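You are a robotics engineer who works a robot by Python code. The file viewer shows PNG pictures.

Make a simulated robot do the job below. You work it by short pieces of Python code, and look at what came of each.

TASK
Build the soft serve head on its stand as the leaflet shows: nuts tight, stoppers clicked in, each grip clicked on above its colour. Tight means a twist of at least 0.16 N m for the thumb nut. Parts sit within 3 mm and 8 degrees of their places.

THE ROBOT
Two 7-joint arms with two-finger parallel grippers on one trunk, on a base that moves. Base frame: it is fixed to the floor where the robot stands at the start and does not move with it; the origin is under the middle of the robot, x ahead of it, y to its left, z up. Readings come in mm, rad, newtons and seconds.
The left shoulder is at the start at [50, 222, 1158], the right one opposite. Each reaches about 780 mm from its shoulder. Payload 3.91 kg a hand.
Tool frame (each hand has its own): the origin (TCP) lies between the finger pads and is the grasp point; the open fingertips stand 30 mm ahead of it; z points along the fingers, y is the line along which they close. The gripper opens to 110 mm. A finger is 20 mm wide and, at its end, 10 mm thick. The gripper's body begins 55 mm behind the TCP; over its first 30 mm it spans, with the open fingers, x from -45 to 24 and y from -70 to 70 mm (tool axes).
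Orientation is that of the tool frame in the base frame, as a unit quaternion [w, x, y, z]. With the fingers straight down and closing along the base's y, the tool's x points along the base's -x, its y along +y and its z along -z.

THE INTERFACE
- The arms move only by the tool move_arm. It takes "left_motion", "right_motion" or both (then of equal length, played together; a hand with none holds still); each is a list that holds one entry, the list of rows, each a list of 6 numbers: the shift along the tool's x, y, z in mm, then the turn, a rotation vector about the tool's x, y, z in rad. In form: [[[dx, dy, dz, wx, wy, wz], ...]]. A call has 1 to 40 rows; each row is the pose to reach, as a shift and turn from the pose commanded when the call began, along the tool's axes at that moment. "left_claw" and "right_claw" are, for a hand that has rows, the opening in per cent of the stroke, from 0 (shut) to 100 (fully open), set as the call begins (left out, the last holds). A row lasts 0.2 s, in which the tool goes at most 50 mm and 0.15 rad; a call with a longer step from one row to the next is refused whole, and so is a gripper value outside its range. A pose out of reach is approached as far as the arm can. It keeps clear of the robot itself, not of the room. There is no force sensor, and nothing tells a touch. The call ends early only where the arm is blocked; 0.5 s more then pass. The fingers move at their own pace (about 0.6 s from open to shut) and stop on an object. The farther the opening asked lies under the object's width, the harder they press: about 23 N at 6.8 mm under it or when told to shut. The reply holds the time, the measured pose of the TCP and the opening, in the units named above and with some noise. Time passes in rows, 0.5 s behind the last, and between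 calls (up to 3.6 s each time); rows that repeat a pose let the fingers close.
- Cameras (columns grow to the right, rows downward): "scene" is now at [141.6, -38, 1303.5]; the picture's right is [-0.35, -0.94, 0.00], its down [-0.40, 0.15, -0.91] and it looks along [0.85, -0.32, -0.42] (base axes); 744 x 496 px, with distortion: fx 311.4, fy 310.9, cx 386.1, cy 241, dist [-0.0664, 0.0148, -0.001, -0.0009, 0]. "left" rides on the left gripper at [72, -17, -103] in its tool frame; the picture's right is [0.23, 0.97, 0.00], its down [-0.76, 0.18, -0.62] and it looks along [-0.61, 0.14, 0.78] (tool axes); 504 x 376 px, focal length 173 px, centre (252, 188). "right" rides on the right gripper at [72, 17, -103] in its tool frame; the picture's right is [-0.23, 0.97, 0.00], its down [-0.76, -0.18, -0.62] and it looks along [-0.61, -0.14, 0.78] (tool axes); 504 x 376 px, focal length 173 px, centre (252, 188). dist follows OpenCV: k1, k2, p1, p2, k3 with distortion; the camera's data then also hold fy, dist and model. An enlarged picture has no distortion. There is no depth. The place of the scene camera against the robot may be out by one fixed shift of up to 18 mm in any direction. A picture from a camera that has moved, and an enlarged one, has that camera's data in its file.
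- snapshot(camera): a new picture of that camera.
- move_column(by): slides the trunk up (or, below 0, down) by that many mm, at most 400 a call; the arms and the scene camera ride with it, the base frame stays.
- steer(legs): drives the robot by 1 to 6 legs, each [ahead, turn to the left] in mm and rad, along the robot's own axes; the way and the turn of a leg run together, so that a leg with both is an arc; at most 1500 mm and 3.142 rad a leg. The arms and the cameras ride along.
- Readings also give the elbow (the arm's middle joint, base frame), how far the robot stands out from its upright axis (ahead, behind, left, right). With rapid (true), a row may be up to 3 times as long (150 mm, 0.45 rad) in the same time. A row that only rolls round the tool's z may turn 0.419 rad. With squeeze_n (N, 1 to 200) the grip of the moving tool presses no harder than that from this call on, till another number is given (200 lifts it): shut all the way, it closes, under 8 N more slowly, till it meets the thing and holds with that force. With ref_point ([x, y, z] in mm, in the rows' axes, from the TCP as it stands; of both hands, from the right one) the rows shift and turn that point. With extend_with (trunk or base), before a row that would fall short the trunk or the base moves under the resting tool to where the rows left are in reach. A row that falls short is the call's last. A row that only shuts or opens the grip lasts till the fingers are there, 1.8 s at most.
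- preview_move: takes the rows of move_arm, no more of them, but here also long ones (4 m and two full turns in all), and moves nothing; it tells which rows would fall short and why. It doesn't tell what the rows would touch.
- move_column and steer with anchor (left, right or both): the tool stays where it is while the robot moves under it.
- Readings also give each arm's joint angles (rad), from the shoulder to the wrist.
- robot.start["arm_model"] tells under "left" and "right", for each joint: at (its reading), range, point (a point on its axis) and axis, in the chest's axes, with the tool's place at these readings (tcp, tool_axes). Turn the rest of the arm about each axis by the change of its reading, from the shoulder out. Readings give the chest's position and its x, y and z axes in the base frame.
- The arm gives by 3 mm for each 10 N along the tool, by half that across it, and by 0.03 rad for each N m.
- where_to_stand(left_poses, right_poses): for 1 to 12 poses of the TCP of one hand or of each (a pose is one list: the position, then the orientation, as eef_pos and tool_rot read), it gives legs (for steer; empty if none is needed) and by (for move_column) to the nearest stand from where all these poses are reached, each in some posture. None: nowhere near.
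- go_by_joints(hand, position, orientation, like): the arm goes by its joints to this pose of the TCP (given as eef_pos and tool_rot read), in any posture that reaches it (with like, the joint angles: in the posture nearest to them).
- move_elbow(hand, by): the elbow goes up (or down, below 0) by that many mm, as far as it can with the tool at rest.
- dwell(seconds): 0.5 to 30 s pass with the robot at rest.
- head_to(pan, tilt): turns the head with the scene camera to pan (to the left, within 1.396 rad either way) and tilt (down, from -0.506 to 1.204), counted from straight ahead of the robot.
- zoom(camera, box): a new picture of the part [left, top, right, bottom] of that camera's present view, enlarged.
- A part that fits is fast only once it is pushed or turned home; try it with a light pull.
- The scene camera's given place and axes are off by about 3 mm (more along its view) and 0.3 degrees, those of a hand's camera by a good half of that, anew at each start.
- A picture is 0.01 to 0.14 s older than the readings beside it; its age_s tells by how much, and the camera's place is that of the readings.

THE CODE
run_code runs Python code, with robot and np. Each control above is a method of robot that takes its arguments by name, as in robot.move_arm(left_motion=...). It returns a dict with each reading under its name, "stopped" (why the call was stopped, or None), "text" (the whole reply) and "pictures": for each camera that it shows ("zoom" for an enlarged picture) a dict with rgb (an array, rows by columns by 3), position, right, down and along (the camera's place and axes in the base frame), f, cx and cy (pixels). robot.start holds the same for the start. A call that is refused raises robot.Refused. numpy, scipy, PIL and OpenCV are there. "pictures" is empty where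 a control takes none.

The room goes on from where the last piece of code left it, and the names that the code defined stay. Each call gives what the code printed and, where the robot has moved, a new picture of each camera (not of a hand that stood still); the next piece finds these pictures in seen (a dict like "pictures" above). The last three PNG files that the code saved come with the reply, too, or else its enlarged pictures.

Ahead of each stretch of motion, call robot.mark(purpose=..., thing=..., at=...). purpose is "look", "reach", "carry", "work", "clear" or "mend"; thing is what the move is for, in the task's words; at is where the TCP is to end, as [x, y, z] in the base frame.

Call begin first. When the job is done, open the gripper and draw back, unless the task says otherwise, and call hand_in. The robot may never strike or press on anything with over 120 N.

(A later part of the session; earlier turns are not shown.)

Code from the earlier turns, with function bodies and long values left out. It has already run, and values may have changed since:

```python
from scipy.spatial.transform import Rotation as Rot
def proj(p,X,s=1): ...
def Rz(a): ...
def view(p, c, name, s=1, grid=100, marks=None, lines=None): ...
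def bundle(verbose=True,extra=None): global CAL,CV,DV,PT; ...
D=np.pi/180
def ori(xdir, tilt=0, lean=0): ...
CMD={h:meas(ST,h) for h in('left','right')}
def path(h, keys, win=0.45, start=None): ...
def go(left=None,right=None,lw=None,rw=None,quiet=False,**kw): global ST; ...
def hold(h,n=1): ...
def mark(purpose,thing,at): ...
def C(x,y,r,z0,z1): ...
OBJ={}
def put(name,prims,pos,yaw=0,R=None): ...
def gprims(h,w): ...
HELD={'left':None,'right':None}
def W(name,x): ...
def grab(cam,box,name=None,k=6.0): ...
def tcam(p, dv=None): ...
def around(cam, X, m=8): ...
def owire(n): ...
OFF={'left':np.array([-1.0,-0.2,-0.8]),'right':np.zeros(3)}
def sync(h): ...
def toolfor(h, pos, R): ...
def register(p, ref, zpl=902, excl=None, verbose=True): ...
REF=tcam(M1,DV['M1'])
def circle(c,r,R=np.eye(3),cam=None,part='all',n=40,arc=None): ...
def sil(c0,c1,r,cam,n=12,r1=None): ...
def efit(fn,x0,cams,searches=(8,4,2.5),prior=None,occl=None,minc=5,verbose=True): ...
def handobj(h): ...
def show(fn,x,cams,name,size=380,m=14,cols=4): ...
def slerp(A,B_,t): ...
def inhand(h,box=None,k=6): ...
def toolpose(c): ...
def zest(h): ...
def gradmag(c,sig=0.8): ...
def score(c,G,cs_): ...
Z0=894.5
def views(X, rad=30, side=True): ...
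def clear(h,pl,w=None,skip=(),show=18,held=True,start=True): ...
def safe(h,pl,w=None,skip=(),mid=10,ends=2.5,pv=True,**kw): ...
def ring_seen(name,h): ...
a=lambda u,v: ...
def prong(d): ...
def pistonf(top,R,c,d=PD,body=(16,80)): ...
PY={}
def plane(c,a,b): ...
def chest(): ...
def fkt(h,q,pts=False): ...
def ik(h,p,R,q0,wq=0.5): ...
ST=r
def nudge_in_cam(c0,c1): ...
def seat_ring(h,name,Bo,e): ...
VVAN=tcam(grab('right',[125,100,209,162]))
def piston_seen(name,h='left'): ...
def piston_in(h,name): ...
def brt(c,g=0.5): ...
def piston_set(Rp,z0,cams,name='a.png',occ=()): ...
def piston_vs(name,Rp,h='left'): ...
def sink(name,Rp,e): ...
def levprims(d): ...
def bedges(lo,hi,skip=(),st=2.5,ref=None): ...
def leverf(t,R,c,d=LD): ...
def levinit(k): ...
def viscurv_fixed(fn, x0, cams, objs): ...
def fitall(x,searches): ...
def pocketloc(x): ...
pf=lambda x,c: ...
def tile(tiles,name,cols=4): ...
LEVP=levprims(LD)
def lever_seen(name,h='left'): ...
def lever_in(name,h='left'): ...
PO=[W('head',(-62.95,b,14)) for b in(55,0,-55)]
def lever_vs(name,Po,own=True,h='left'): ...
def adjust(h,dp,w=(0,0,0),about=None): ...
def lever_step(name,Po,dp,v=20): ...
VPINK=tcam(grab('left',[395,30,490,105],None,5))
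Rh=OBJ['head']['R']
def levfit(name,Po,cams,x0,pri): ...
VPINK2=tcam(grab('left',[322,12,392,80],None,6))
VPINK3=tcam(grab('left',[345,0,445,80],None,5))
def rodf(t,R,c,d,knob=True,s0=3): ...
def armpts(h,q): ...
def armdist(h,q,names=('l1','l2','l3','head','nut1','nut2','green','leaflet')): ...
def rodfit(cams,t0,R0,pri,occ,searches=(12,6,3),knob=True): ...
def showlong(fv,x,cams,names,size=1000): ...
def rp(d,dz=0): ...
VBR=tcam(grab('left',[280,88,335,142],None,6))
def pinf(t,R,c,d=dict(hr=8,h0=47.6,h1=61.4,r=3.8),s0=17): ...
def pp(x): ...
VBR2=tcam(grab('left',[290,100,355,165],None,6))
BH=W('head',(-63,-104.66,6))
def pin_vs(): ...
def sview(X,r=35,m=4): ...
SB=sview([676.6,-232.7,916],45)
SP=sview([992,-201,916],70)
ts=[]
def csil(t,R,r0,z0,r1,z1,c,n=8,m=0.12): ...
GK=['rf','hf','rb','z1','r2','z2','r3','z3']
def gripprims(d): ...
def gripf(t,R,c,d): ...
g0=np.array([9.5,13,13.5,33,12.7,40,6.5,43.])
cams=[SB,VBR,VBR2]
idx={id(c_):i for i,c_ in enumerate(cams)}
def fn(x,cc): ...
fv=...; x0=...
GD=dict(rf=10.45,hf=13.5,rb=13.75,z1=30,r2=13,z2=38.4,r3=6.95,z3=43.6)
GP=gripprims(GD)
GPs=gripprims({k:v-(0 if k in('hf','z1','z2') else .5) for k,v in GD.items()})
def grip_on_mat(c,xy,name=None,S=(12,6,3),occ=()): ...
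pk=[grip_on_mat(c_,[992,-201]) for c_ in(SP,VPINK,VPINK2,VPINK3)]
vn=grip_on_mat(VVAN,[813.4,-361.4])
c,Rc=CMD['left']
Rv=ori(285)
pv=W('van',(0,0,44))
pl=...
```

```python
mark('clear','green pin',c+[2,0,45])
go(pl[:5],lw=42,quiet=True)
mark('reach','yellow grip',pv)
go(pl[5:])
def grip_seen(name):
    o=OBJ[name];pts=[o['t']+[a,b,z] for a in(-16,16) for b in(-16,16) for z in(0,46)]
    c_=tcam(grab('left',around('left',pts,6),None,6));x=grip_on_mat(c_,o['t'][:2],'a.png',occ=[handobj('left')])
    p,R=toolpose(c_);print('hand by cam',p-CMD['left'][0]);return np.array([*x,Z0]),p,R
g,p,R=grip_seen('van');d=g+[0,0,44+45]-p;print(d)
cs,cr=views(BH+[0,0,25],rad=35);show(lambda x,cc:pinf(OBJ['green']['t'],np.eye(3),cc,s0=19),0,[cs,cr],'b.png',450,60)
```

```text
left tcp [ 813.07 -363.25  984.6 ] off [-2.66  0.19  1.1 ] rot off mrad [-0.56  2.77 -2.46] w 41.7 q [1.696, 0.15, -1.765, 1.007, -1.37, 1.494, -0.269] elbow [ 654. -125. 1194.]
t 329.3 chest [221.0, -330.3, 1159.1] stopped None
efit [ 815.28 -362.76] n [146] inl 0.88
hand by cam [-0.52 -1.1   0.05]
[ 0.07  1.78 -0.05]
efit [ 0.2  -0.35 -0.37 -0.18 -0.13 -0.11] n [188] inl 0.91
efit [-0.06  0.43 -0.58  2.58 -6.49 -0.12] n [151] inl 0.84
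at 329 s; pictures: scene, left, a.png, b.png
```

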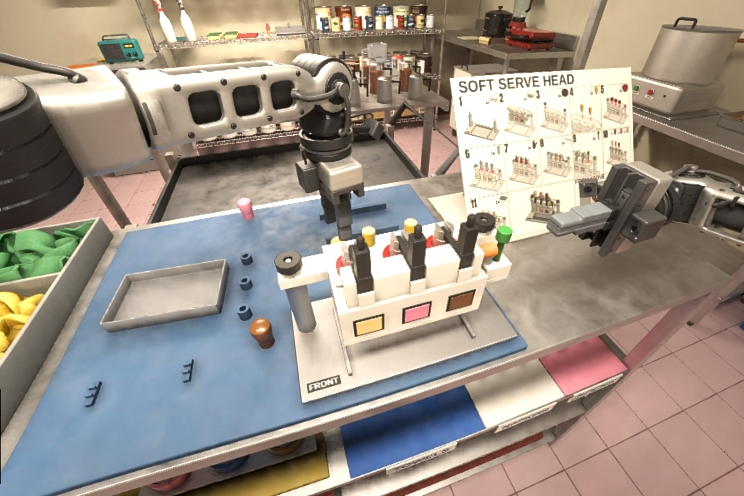

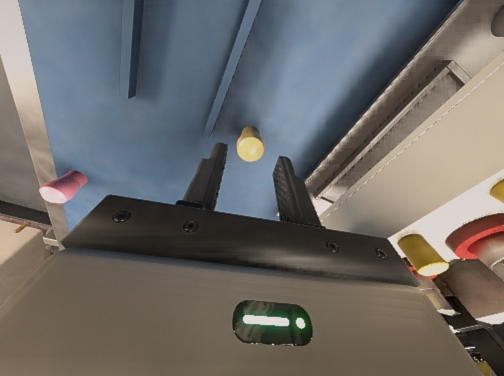

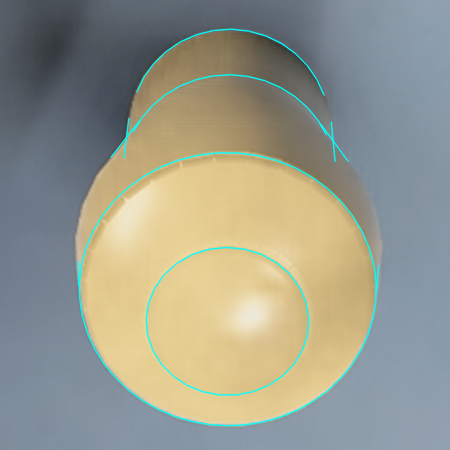

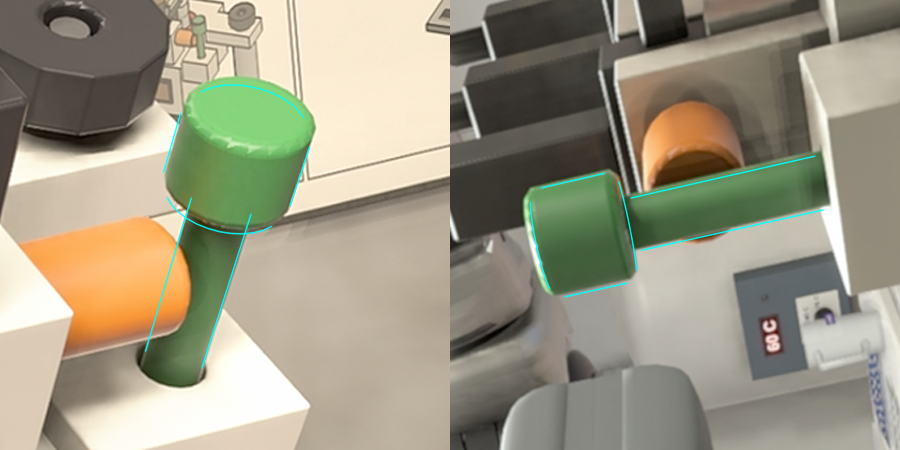

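```python
c,Rc=CMD['left'];tgp=c+[d[0],d[1]*0.9,-45]
mark('reach','yellow grip',tgp)
pl=path('left',[(tgp,None,100)]);safe('left',pl,42,ends=3,mid=3)
go(pl,quiet=True);go(hold('left',1),lw=0)
def grip_in(name,R0):
    ih=inhand('left',[212,110,296,205],6);G=gradmag(ih,1.2)
    def pose_(x): R=Rot.from_rotvec([x[3],x[4],0]).as_matrix()@R0;return np.array([0,0,12])+x[:3]-R[:,2]*32,R
    hd=dict(pr=gprims('left',ST['left_width'])[:10],t=np.zeros(3),R=np.eye(3));t,R=pose_(np.zeros(5))
    fn=viscurv_fixed(lambda x,cc:gripf(*pose_(x),cc,GD),np.zeros(5),[ih],[dict(pr=GPs,t=t,R=R),lambda c:hd])
    best=max((score(ih,G,fn(np.array([a,0,z,0,0]),ih)),a,z) for a in np.arange(-3,3,.4) for z in np.arange(-2.5,2.6,.5))
    x=efit(fn,[best[1],0,best[2],0,0],[ih],(4,2),prior=[2,.5,1.5,.02,.02],minc=2.5);show(fn,x,[ih],'a.png',450,20)
    t,R=pose_(x);HELD['left']=(name,R,t);print('in hand',x[:3],x[3:]/D);return x
x=grip_in('van',CMD['left'][1].T)
cs,cr=views(PO[1]+[-5,0,55],rad=70)
PIN=[];ts=[]
for i,n in enumerate(['l1','l2','l3']):
    pose_=lambda x:(PO[i]+Rh@[x[0],x[1],0],Rot.from_rotvec([x[2],x[3],0]).as_matrix()@Rh)
    fn=viscurv_fixed(lambda x,cc:leverf(*pose_(x),cc),np.zeros(4),[cs,cr],['head','l1','l2','l3','green',handobj('right')]+list(PY))
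    xx=efit(fn,np.zeros(4),[cs,cr],(7,4,2),prior=[.7,.7,.01,.01],minc=3);t,R=pose_(xx);put(n,LEVP,t,R=R)
    PIN.append(W(n,(-5.02,0,69.05)));print(n,PIN[-1],Rh.T@(PIN[-1]-PO[i]));ts+=show(fn,xx,[cs,cr],None,360,15)
tile(ts[::2]+ts[1::2],'b.png',3)
```

```text
clear left 5 rows; table 6.3@4[8, -31, 30]; van 6.9@4[2, 21, 16]
left tcp [ 815.64 -361.38  938.  ] off [-0.16  0.46 -0.5 ] rot off mrad [1.1  1.67 3.19] w 26.2 q [1.621, 0.154, -1.794, 1.004, -1.41, 1.419, -0.265] elbow [ 655. -125. 1168.]
t 331.4 chest [220.6, -330.0, 1159.0] stopped None
efit [ 0.98 -0.04  0.08  0.01  0.  ] n [132] inl 0.80
in hand [ 0.98 -0.04  0.08] [0.56 0.24]
efit [ 0.2  -0.29 -0.36  0.1  -0.31 -0.44] n [194] inl 0.93
efit [ 0.    0.61 -0.56  2.41 -6.65 -0.02] n [148] inl 0.82
efit [0.29 0.1  0.   0.  ] n [137, 63] inl 0.71
l1 [ 615.53 -360.72 1096.  ] [-4.43 -0.06 69.07]
efit [ 0.14  0.46 -0.    0.  ] n [128, 73] inl 0.60
l2 [ 615.65 -415.16 1095.9 ] [-4.78  0.5  69.06]
efit [0.13 0.1  0.   0.01] n [132, 110] inl 0.64
l3 [ 616.51 -470.79 1095.84] [-4.41 -0.13 69.08]
at 331 s; pictures: scene, left, a.png, b.png
```

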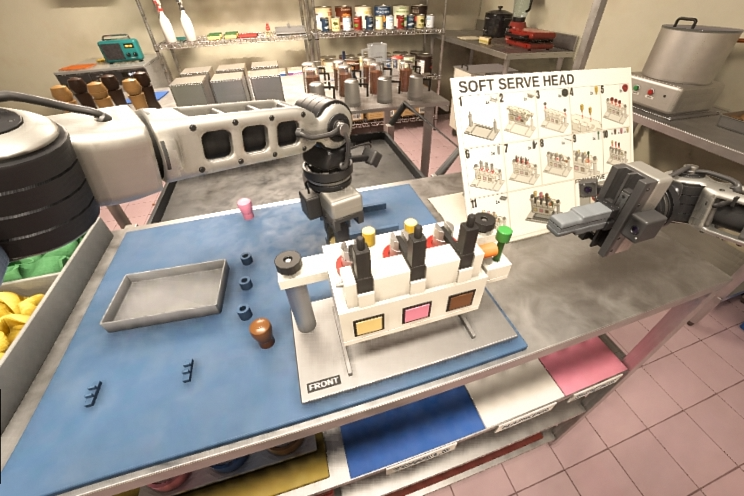

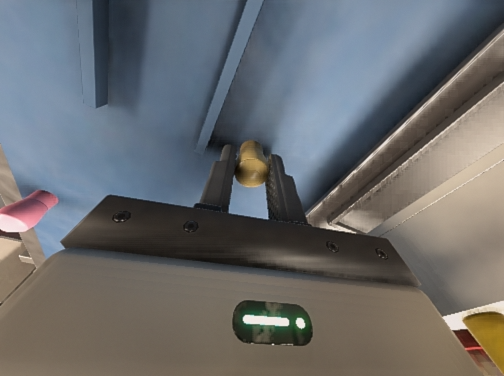

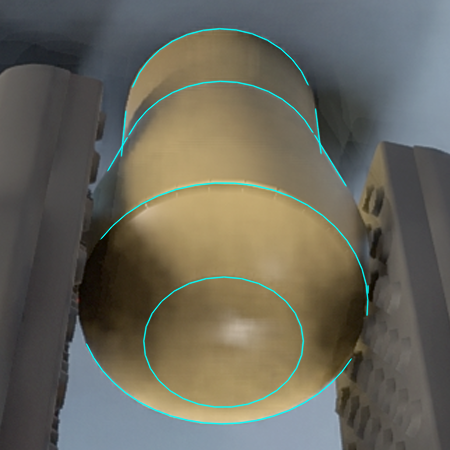

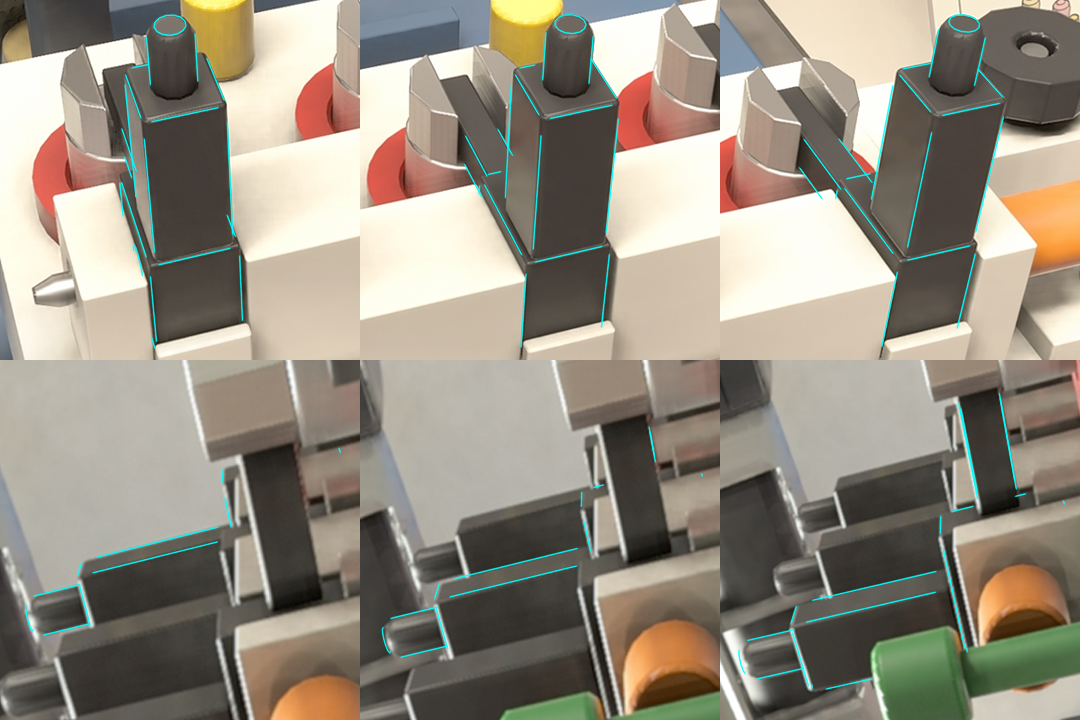

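```python
Rr=CMD['left'][1].T;HELD['left']=('van',Rr,np.array([x[0],0,12+x[2]])-Rr[:,2]*32);OFF['left']=np.zeros(3);sync('left')
c,Rc=CMD['left'];tg,Rt=toolfor('left',PIN[0]+[0,0,3.5],Rz(-10*D));print(tg)
pl=path('left',[(c+[0,0,50],None,130),(np.array([785,-358,1105]),None,230),(np.array([690,-360,1165]),Rt,230),(tg+[6,0,18],Rt,200),(tg,Rt,70)])
safe('left',pl,26,ends=2,mid=8)
mark('carry','yellow grip',tg-[0,0,16.5])
go(pl)
def grip_vs(name,i,S=(10,6,3)):
    OFF['left']=zest('left')-CMD['left'][0];sync('left')
    cs,cr=views(PIN[i]+[0,0,15],rad=35);t0=OBJ[name]['t'];R0=OBJ[name]['R']
    pp=lambda x:(t0+x[:3],Rot.from_rotvec([x[3],x[4],0]).as_matrix()@R0)
    def fn(x,cc):
        t,R=pp(x);L=gripf(t,R,cc,GD)
        if (cc['position']-t)@R[:,2]<0: L+=[circle(t+R[:,2]*0.3,GD['rf']-.3,R,cc,'near',n=24,arc=1.1)]
        return L
    oc=[dict(pr=GPs,t=t0,R=R0),'head','l1','l2','l3','green',handobj('left'),handobj('right')]+[k for k in('van','pink','brown') if k!=name]
    fv=viscurv_fixed(fn,np.zeros(5),[cs,cr],oc)
    x=efit(fv,np.zeros(5),[cs,cr],S,prior=[2,2,2,.02,.02],minc=3);t,R=pp(x);print('grip foot vs pin top',Rh.T@(t-PIN[i]),'axis mrad',R[:,2]*1000)
    pin=lambda cc:sil(PIN[i]-[0,0,12],PIN[i]-[0,0,2],3.8,cc,3)+[circle(PIN[i],2.5),circle(PIN[i]-[0,0,13],3.8)]
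    show(lambda x,cc:fv(x,cc)+pin(cc),x,[cs,cr],'a.png',520,30);return t,R
t,R=grip_vs('van',0)
```

```text
[ 615.44 -359.74 1143.57]
clear left 13 rows; van>table 5.1@0[4, -10, 44]; van>l1 7.4@12[-6, 8, 44]; table 15.0@0[8, -23, 30]
left tcp [ 614.44 -360.24 1144.9 ] off [-1.   -0.5   1.33] rot off mrad [4.06 1.88 3.65] w 26.2 q [2.063, 0.298, -1.534, 1.717, -1.073, 1.677, 0.185] elbow [ 623.  -75. 1293.]
t 334.3 chest [219.9, -329.7, 1158.4] stopped None
off by reading [-1.   -0.5   1.33] cam [-0.9  -1.62  1.26] fk [-2.17 -0.81  1.95]
efit [-0.31  0.22 -0.21 -0.18 -0.68 -0.52] n [165] inl 0.91
efit [-0.02  0.42 -0.67  2.92 -6.42 -0.36] n [141] inl 0.86
efit [-0.57  1.4  -1.65  0.    0.01] n [49, 59] inl 0.71
grip foot vs pin top [-1.92  0.45  3.36] axis mrad [  5.96  -0.22 999.98]
at 334 s; pictures: scene, left, a.png
```

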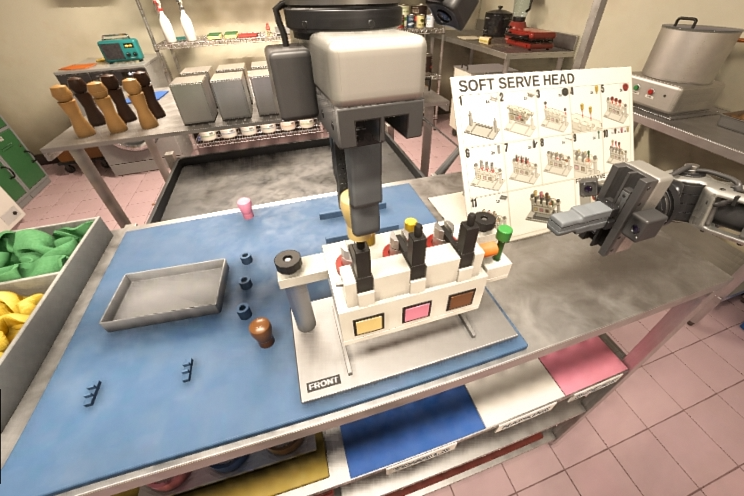

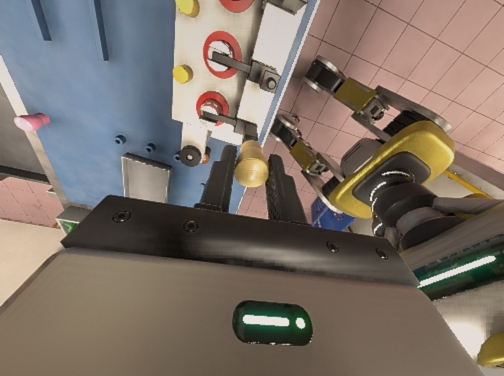

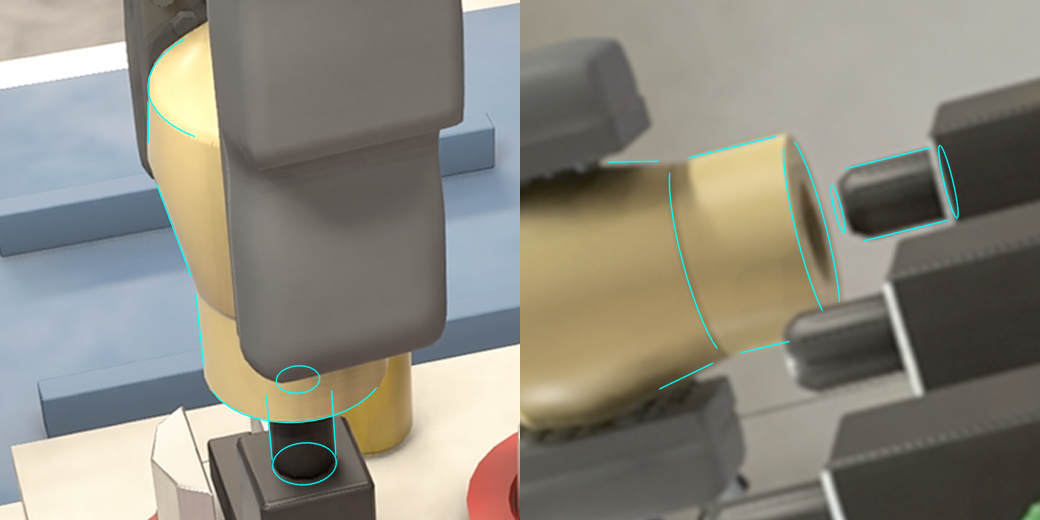

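```python
def grip_press(name,i,t,gain=0.9,over=6.0):
    e=t-PIN[i];c,Rc=CMD['left'];p1=c+[-e[0]*gain,-e[1]*gain,-(e[2]-2.0)]
    mark('carry',{'van':'yellow','pink':'pink','brown':'brown'}[name]+' grip',p1-[0,0,15])
    o0=OFF['left'][2]
    go(path('left',[(p1,Rc,12),(p1+[0,0,-8],Rc,22)],win=0.3),quiet=True)
    o=zest('left')-CMD['left'][0]
    if o[2]-o0>2.6: print('held back');return False
    mark('work',{'van':'yellow','pink':'pink','brown':'brown'}[name]+' grip',p1-[0,0,15])
    go(path('left',[(p1+[0,0,-15-over],Rc,18)],win=0.3),quiet=True);return True
ok=grip_press('van',0,t)
t,R=grip_vs('van',0)
```

```text
off by reading [-0.49 -1.01  0.19] cam [ 1.79 -0.42 -0.18] fk [-0.57 -0.37 -0.01]
off by reading [-1.31 -0.22  6.99] cam [-1.07 -0.28  6.45] fk [0.12 0.68 7.15]
efit [ 0.05 -0.31 -1.04 -0.6  -0.96  0.04] n [165] inl 0.90
efit [-0.89  0.5  -0.08  2.07 -8.09 -0.57] n [139] inl 0.84
efit [-0.43  0.91 -0.96 -0.01 -0.  ] n [51, 49] inl 0.66
grip foot vs pin top [  0.53   0.57 -12.95] axis mrad [ -4.38   6.89 999.97]
at 337 s; pictures: scene, left, a.png
```

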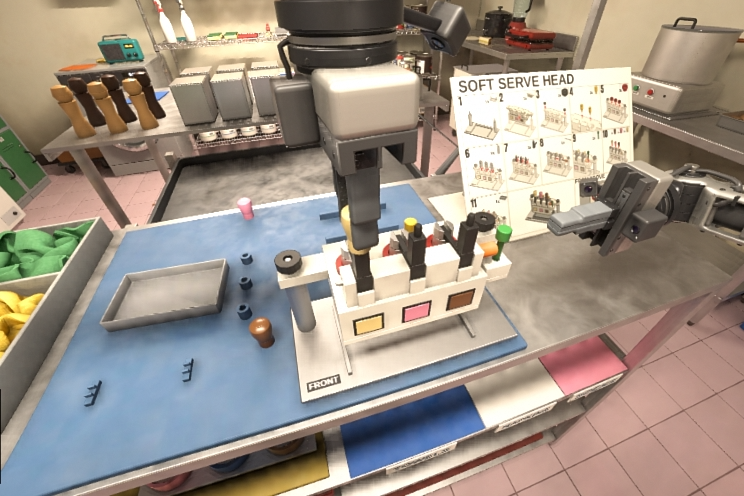

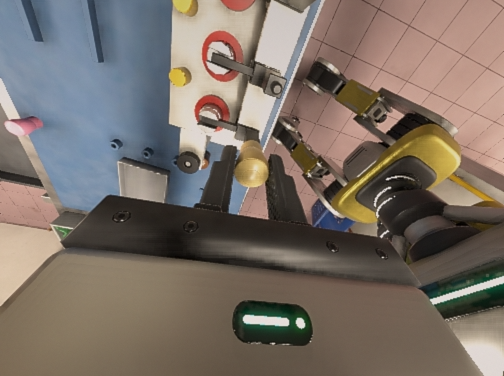

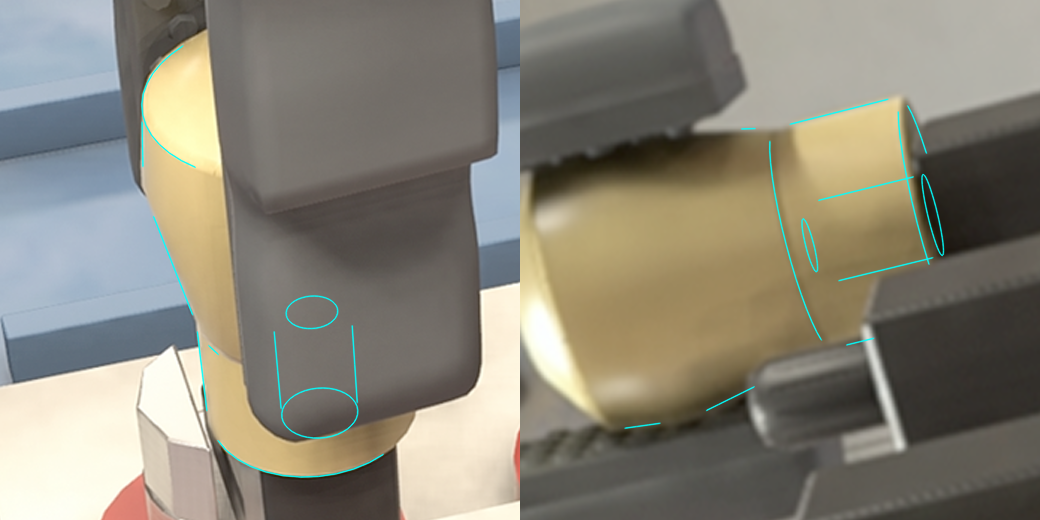

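```python
def grip_pull(name,i,up):
    c,Rc=CMD['left'];mark('work',{'van':'yellow','pink':'pink','brown':'brown'}[name]+' grip',c+[0,0,up])
    go(path('left',[(c+[0,0,up],Rc,22)],win=0.3),quiet=True)
    t,R=grip_vs(name,i)
    cs,cr=views(PIN[i]+[0,0,-25],rad=50);ts=[]
    for c_,h in((cs,170),(cr,100)):
        uv=proj(c_,PIN[i]+[0,0,-25]);ts.append(view(c_,[uv[0]-h,uv[1]-h,uv[0]+h,uv[1]+h],None,260/h,0,lines=[a for a in owire('l%d'%(i+1))]))
    tile(ts,'b.png');return t,R
t,R=grip_pull('van',0,11.0)
```

```text
off by reading [-1.54 -0.75 -1.61] cam [-0.25 -1.55 -3.  ] fk [-0.11 -0.24 -2.35]
efit [-0.2   0.11 -0.14 -0.31 -0.41  0.01] n [163] inl 0.90
efit [-0.07  0.6  -0.35  2.06 -7.69 -0.57] n [136] inl 0.83
efit [-0.62  1.15 -1.04  0.    0.06] n [49, 51] inl 0.72
grip foot vs pin top [  0.45  -0.11 -11.22] axis mrad [ 58.09  -2.62 998.31]
efit [ 0.14  0.19 -0.12 -0.72  0.01 -0.09] n [176] inl 0.92
efit [-0.02  0.59 -0.37  2.14 -7.43 -0.37] n [135] inl 0.80
at 338 s; pictures: scene, a.png, b.png
```

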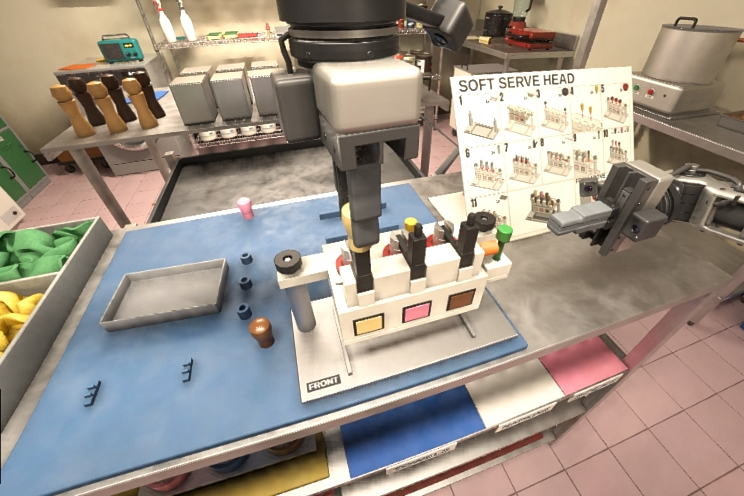

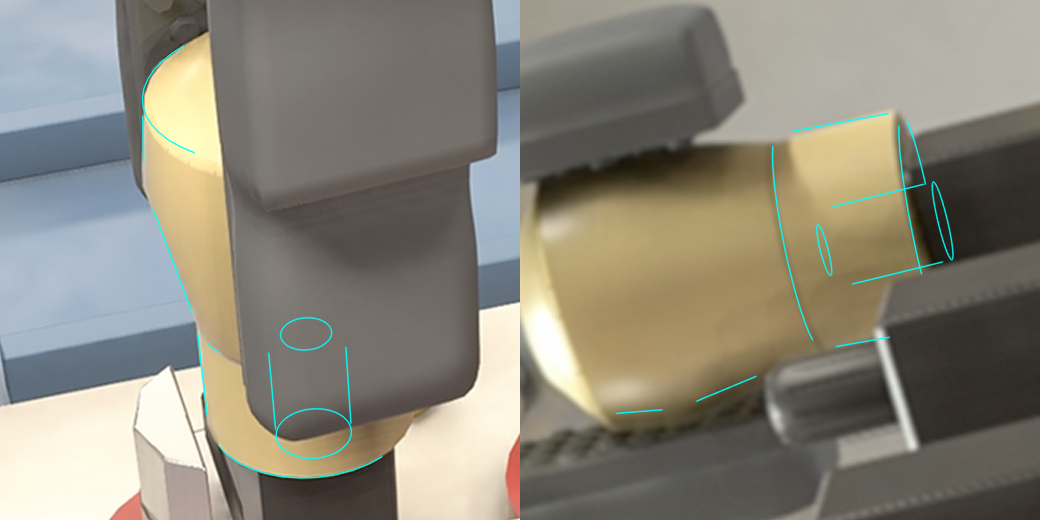

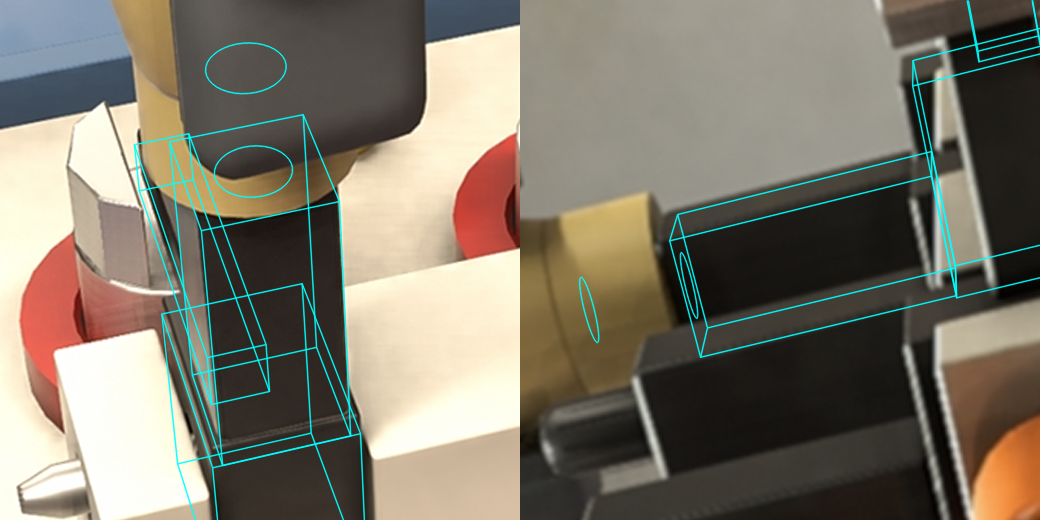

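```python
put('van',GP,PIN[0]-[0,0,13]);HELD['left']=None;OFF['left']=np.zeros(3)
c,Rc=CMD['left'];Rk=ori(-10,28,170);pk=W('pink',(0,0,32))-Rk[:,2]*12;print(Rk[:,2],pk)
pl=path('left',[(c+[0,0,-3],None,10),(c+[0,0,38],None,130),(np.array([720,-320,1160]),slerp(Rc,Rk,0.4),230),(pk-Rk[:,2]*110+[0,0,10],Rk,230),(pk-Rk[:,2]*45,Rk,160)])
safe('left',pl[2:]+[(pk,Rk)],42,ends=3,mid=5)
mark('clear','yellow grip',c+[0,0,38])
go(pl[:4],lw=42,quiet=True)
mark('reach','pink grip',pk)
go(pl[4:])
g,p,R=grip_seen('pink');d=g+[0,0,32]-(p+R[:,2]*57);print(d)
cs,cr=views(PIN[0]+[0,-20,-5],rad=50);show(lambda x,cc:gripf(OBJ['van']['t'],np.eye(3),cc,GD),0,[cs,cr],'b.png',450,60)
```

```text
[ 0.46 -0.08 -0.88] [ 986.35 -199.93  937.1 ]
clear left 17 rows; van 3.8@1[2, 21, 30]; pink 7.3@16[-2, -21, 24]; table 12.1@16[-8, 21, 30]
left tcp [ 964.79 -196.22  976.9 ] off [-0.75  0.04  0.07] rot off mrad [ 1.78  2.11 -0.5 ] w 42.0 q [1.682, 0.534, -1.854, 1.056, -1.656, 1.014, 0.628] elbow [ 649.  -11. 1184.]
t 342.7 chest [220.4, -330.7, 1158.5] stopped None
efit [ 991.19 -202.65] n [82] inl 0.80
hand by cam [-1.68 -1.83 -0.12]
[1.18 0.07 0.23]
efit [-0.42 -0.1   0.01  0.15 -0.68 -0.49] n [167] inl 0.92
efit [ 0.05  0.6  -0.71  2.9  -6.48  0.25] n [138] inl 0.85
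at 343 s; pictures: scene, left, a.png, b.png
```

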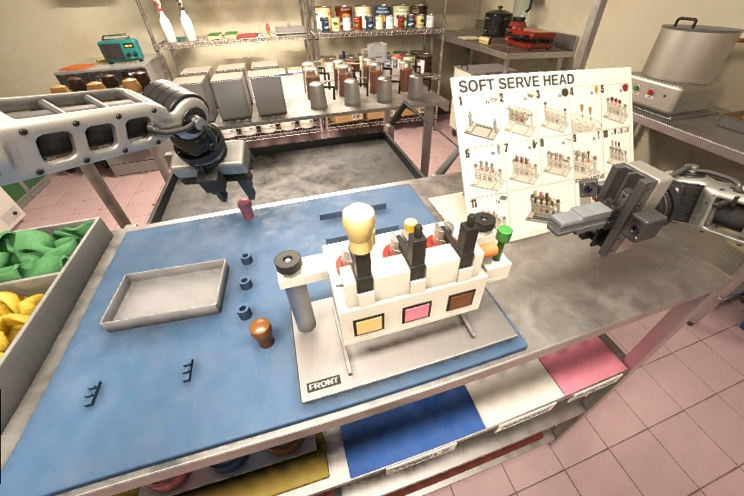

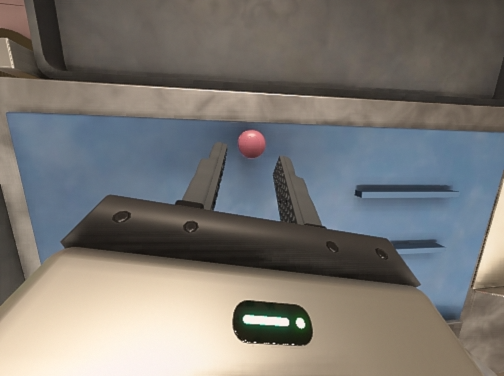

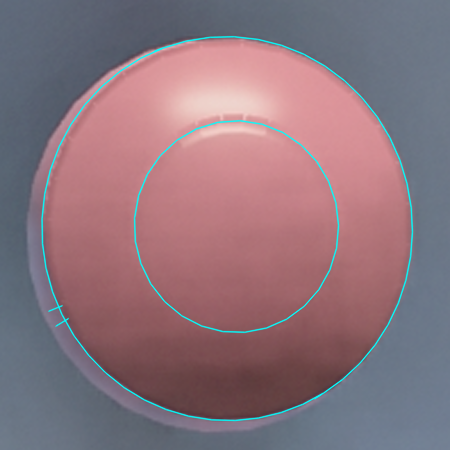

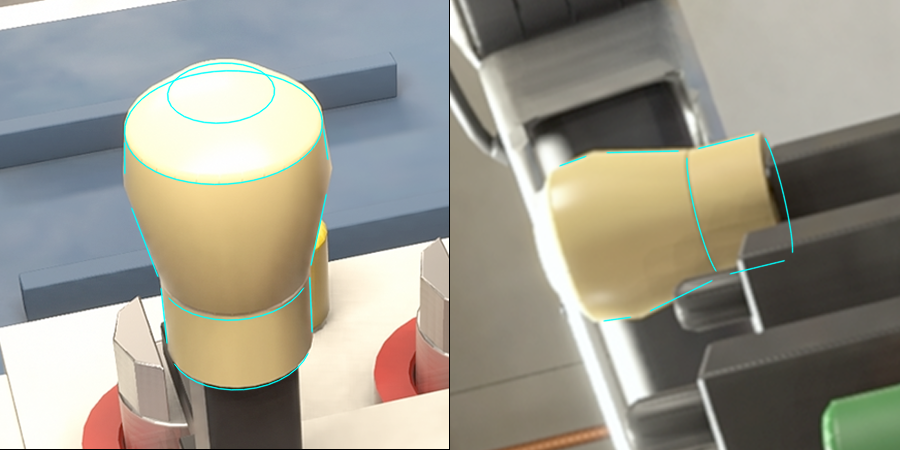

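```python
c,Rc=CMD['left'];tgp=c+d+Rc[:,2]*45
mark('reach','pink grip',tgp)
pl=path('left',[(tgp,None,100)]);safe('left',pl,42,ends=3,mid=3)
go(pl,quiet=True);go(hold('left',1),lw=0)
x=grip_in('pink',CMD['left'][1].T)
```

```text
clear left 5 rows; pink 7.1@3[-2, 21, 16]; table 12.3@4[-8, 21, 30]
left tcp [ 988.51 -199.77  939.3 ] off [0.99 0.09 1.97] rot off mrad [-0.16  2.15 -0.98] w 26.3 q [1.58, 0.433, -1.831, 0.831, -1.625, 0.949, 0.51] elbow [ 651.  -41. 1158.]
t 344.8 chest [220.3, -330.7, 1158.5] stopped None
efit [-2.53 -0.05  1.6  -0.    0.  ] n [77] inl 0.88
in hand [-2.53 -0.05  1.6 ] [-0.25  0.03]
at 345 s; pictures: scene, left, a.png
```

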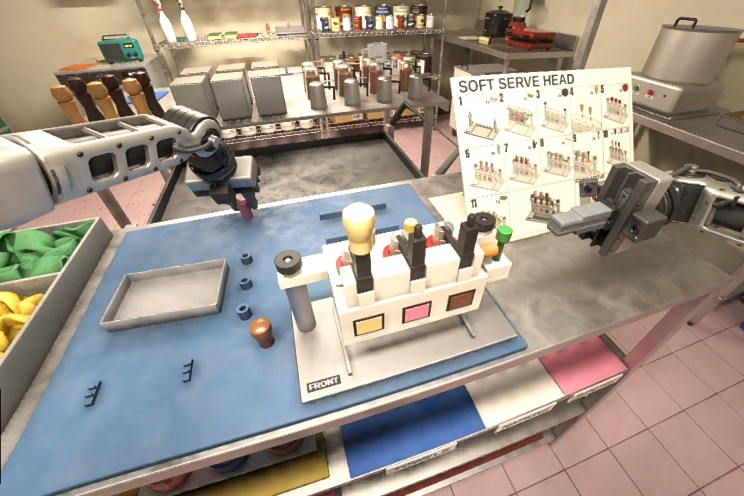

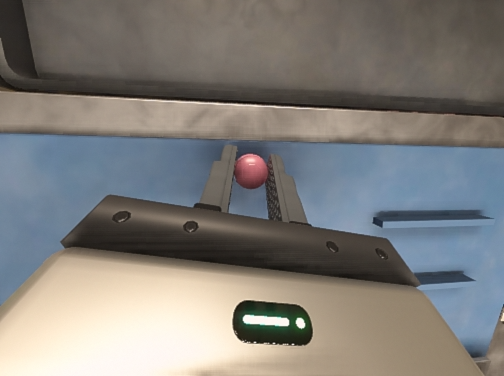

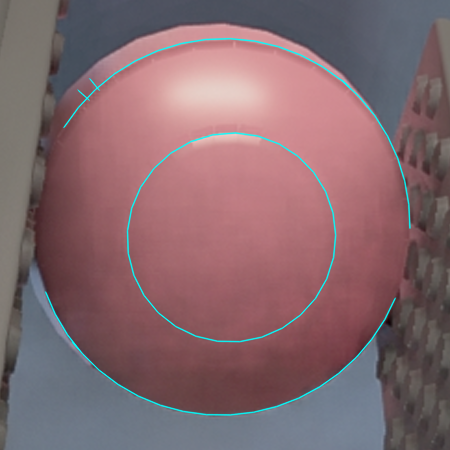

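```python
Rr=CMD['left'][1].T;HELD['left']=('pink',Rr,np.array([x[0],0,12+x[2]])-Rr[:,2]*32);OFF['left']=np.zeros(3);sync('left')
c,Rc=CMD['left']
for yaw in(-80,-65,-50):
    tg,Rt=toolfor('left',PIN[1]+[0,0,-13-3],Rz(yaw*D));print(yaw);clear('left',[(tg,Rt)],42,show=40,held=False,skip=('pink','l2'))
tg,Rt=toolfor('left',PIN[1]+[0,0,3.5],Rz(-72*D));print(tg)
pl=path('left',[(c+[-8,0,45],None,130),(np.array([850,-290,1085]),slerp(Rc,Rt,0.5),230),(np.array([700,-405,1162]),Rt,230),(tg+[8,0,18],Rt,200),(tg,Rt,70)])
safe('left',pl,26,ends=2,mid=8)
mark('carry','pink grip',tg-[0,0,16.5])
go(pl)
t,R=grip_vs('pink',1)
```

```text
-80
clear left 1 rows; van 27.3@0[-45, 2, -55]; l3 39.8@0[8, -21, 30]
-65
clear left 1 rows; van 23.7@0[-10, -21, -13]; l3 34.9@0[8, 21, 30]
-50
clear left 1 rows; van 18.4@0[-10, -26, -9]; l3 29.0@0[8, 26, 30]; l1 38.3@0[-10, -26, 7]
[ 615.07 -411.05 1144.59]
clear left 17 rows; pink>table 3.0@0[-9, -2, 47]; pink>l2 7.4@16[-23, 8, 39]
left tcp [ 616.92 -411.9  1145.6 ] off [ 1.85 -0.85  1.01] rot off mrad [1.09 5.34 2.46] w 26.3 q [2.012, 0.431, -1.511, 1.904, -1.251, 1.196, 0.309] elbow [ 629.  -35. 1277.]
t 348.5 chest [220.7, -330.6, 1157.0] stopped None
off by reading [ 1.85 -0.85  1.01] cam [ 0.42 -0.66  0.48] fk [ 1.   -0.69  0.1 ]
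efit [-0.27  0.21 -0.6  -1.38 -0.19  0.26] n [157] inl 0.91
efit [-0.02  0.54 -0.54  2.47 -6.99 -0.3 ] n [138] inl 0.81
efit [-0.37  0.19 -0.91  0.01  0.03] n [53, 63] inl 0.63
grip foot vs pin top [ 0.72 -0.54  3.12] axis mrad [ 28.98  -6.53 999.56]
at 349 s; pictures: scene, left, a.png
```

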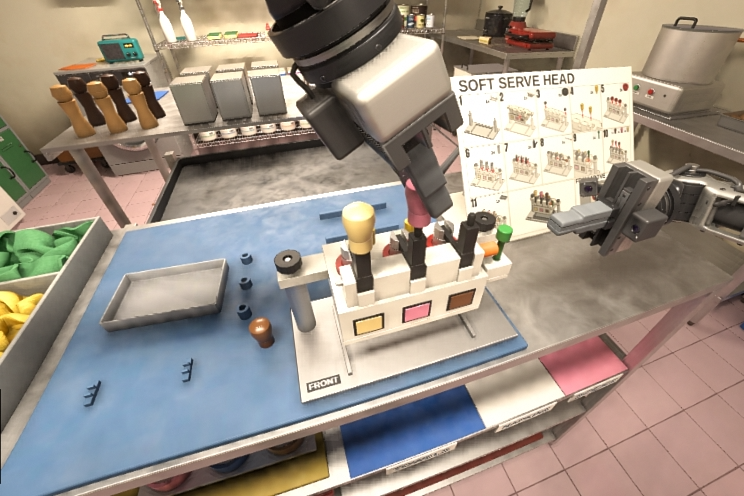

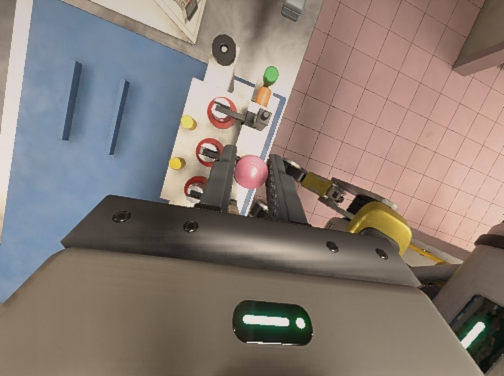

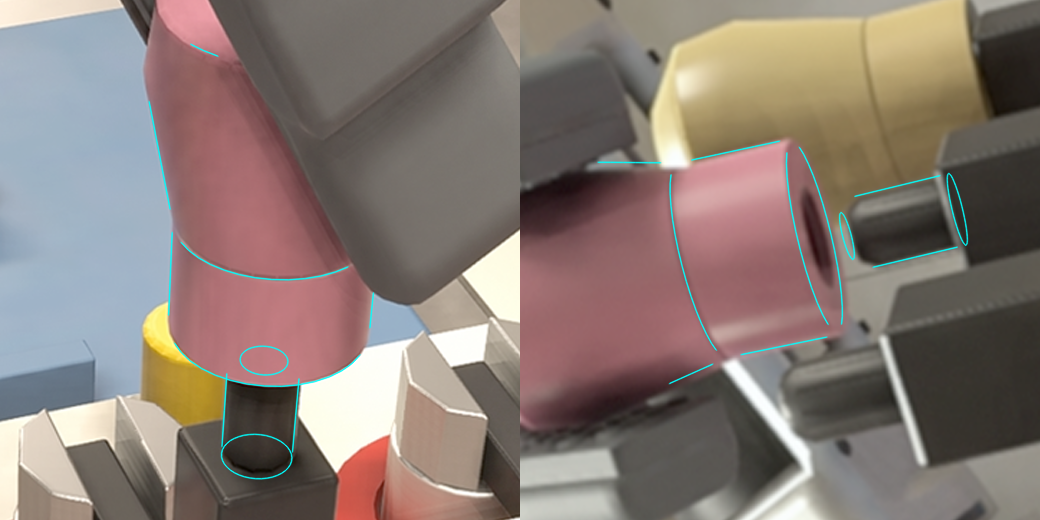

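```python
NM={'van':'yellow grip','pink':'pink grip','brown':'brown grip'}
def give(F):
    z=CMD['left'][1][:,2];f=np.array([0,0,-F]);al=(f@z)*z;return al*0.3+(f-al)*0.15
def grip_press(name,i,t,gain=0.9,F=21):
    e=t-PIN[i];c,Rc=CMD['left'];p1=c+[-e[0]*gain,-e[1]*gain,-(e[2]-2.0)]
    mark('carry',NM[name],p1-[0,0,15]);o0=OFF['left'][2]
    go(path('left',[(p1,Rc,12),(p1+[0,0,-8],Rc,22)],win=0.3),quiet=True)
    o=zest('left')-CMD['left'][0]
    if o[2]-o0>2.6: print('held back');return None
    seat=p1+[0,0,-15+(o0-o[2])];mark('work',NM[name],seat)
    go(path('left',[(seat,Rc,20),(seat+give(F),Rc,15)],win=0.3),quiet=True);return seat
seat=grip_press('pink',1,t,gain=0.8)
t,R=grip_vs('pink',1)
```

```text
off by reading [ 0.79 -0.4  -1.17] cam [ 1.22  0.16 -1.69] fk [ 0.76 -0.7  -1.2 ]
off by reading [0.17 1.13 4.86] cam [-0.12 -0.63  3.73] fk [ 0.6  -0.39  3.89]
efit [-0.28  0.21 -0.46 -1.42  0.3   0.58] n [149] inl 0.92
efit [-0.36  0.79 -0.24  2.17 -7.47 -0.59] n [137] inl 0.80
efit [-0.35  0.05 -0.67  0.02  0.03] n [41, 45] inl 0.76
grip foot vs pin top [ -0.56  -0.79 -12.85] axis mrad [ 30.62 -24.54 999.23]
at 351 s; pictures: scene, left, a.png
```

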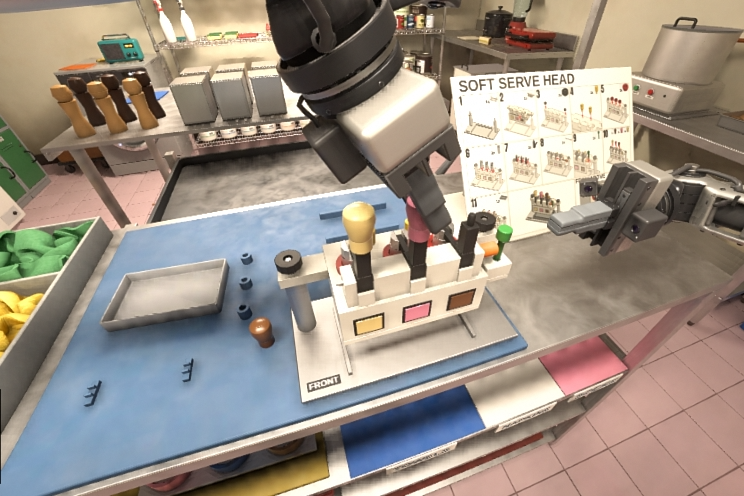

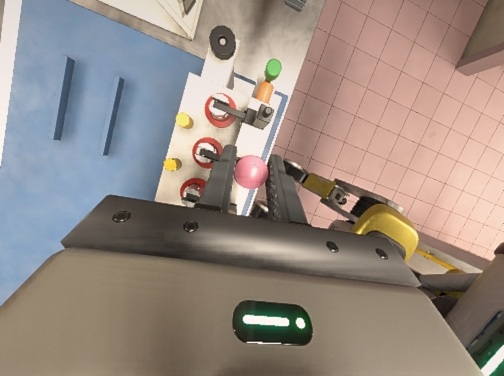

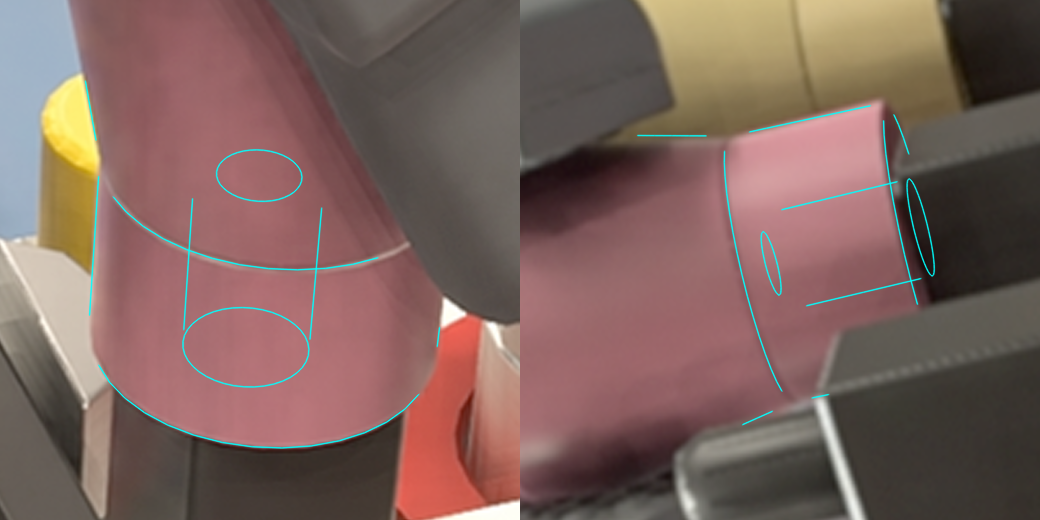

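```python
def grip_pull(name,i,seat,F=9):
    c,Rc=CMD['left'];tg=seat+[0,0,1.9]-give(F);mark('work',NM[name],tg)
    go(path('left',[(tg,Rc,22)],win=0.3),quiet=True)
    t,R=grip_vs(name,i)
    cs,cr=views(PIN[i]+[0,0,-25],rad=50);ts=[]
    for c_,h in((cs,170),(cr,100)):
        uv=proj(c_,PIN[i]+[0,0,-25]);ts.append(view(c_,[uv[0]-h,uv[1]-h,uv[0]+h,uv[1]+h],None,260/h,0,lines=[a for a in owire('l%d'%(i+1))]))
    tile(ts,'b.png');return t,R
t,R=grip_pull('pink',1,seat,10)
```

```text
off by reading [ 0.97 -0.3  -0.12] cam [ 0.47 -0.45  1.61] fk [ 0.88 -0.94  0.82]
efit [-0.14  0.35 -0.65 -1.79  0.2   0.3 ] n [156] inl 0.90
efit [-0.05  0.48 -0.32  2.48 -6.87 -0.43] n [135] inl 0.78
efit [-0.81 -0.29  0.12  0.01  0.03] n [43, 56] inl 0.75
grip foot vs pin top [-0.7   0.2  -5.29] axis mrad [ 27.79 -10.57 999.56]
efit [-0.27 -0.34 -1.08 -0.85 -1.07  0.34] n [184] inl 0.91
efit [-0.04  0.41 -0.41  2.83 -7.13 -0.41] n [135] inl 0.82
at 352 s; pictures: scene, left, a.png, b.png
```

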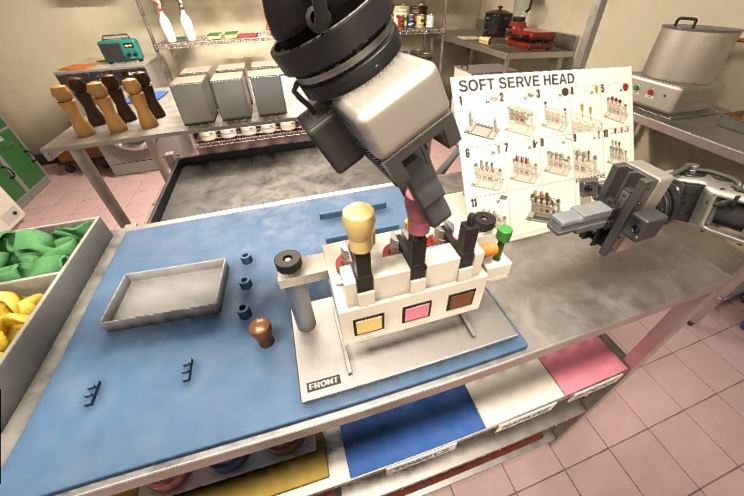

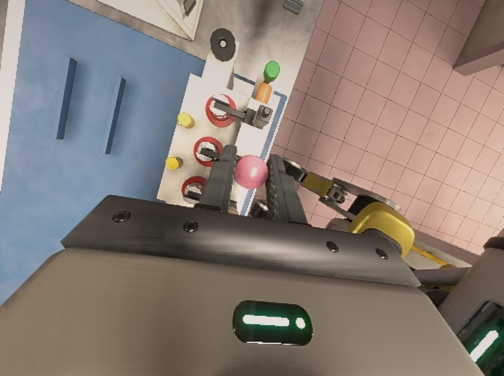

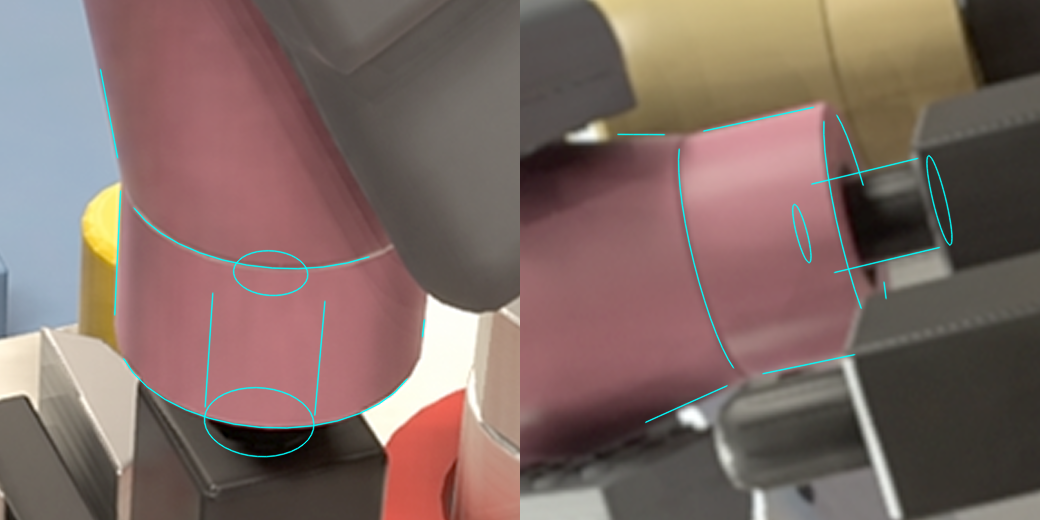

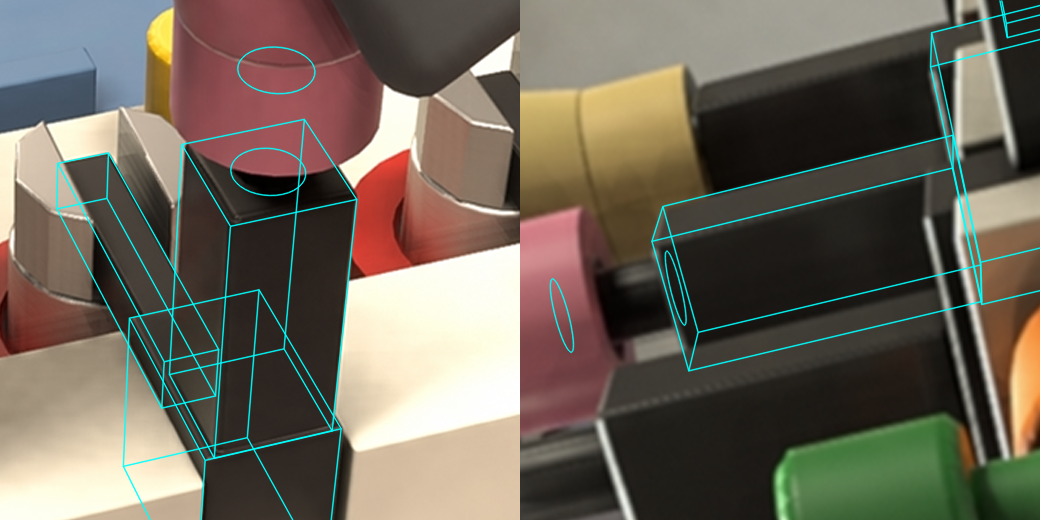

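```python
p1,R1=adjust('left',np.array([0.4,-0.1,8.3]),(-0.009,-0.028,0),about=t)
c,Rc=CMD['left'];mark('mend','pink grip',p1)
go(path('left',[(c+[0,0,5.5],Rc,25),(p1,R1,15,0.15)],win=0.3),quiet=True)
n_,Rr_,tr_=HELD['left'];Rr_=Rc.T@R;HELD['left']=(n_,Rr_,Rc.T@(t-(c+OFF['left'])))
t,R=grip_vs('pink',1)
```

```text
off by reading [-1.45 -0.34  2.86] cam [0.43 0.85 2.06] fk [-0.    0.03  1.26]
efit [-0.23  0.39 -0.62 -1.88  0.16  0.49] n [156] inl 0.91
efit [-0.02  0.57 -0.74  2.98 -6.37 -0.36] n [138] inl 0.82
efit [ 0.89  0.07 -1.23  0.01 -0.01] n [43, 71] inl 0.59
grip foot vs pin top [-0.48  0.92  3.05] axis mrad [-14.11 -14.2  999.8 ]
at 353 s; pictures: scene, left, a.png
```

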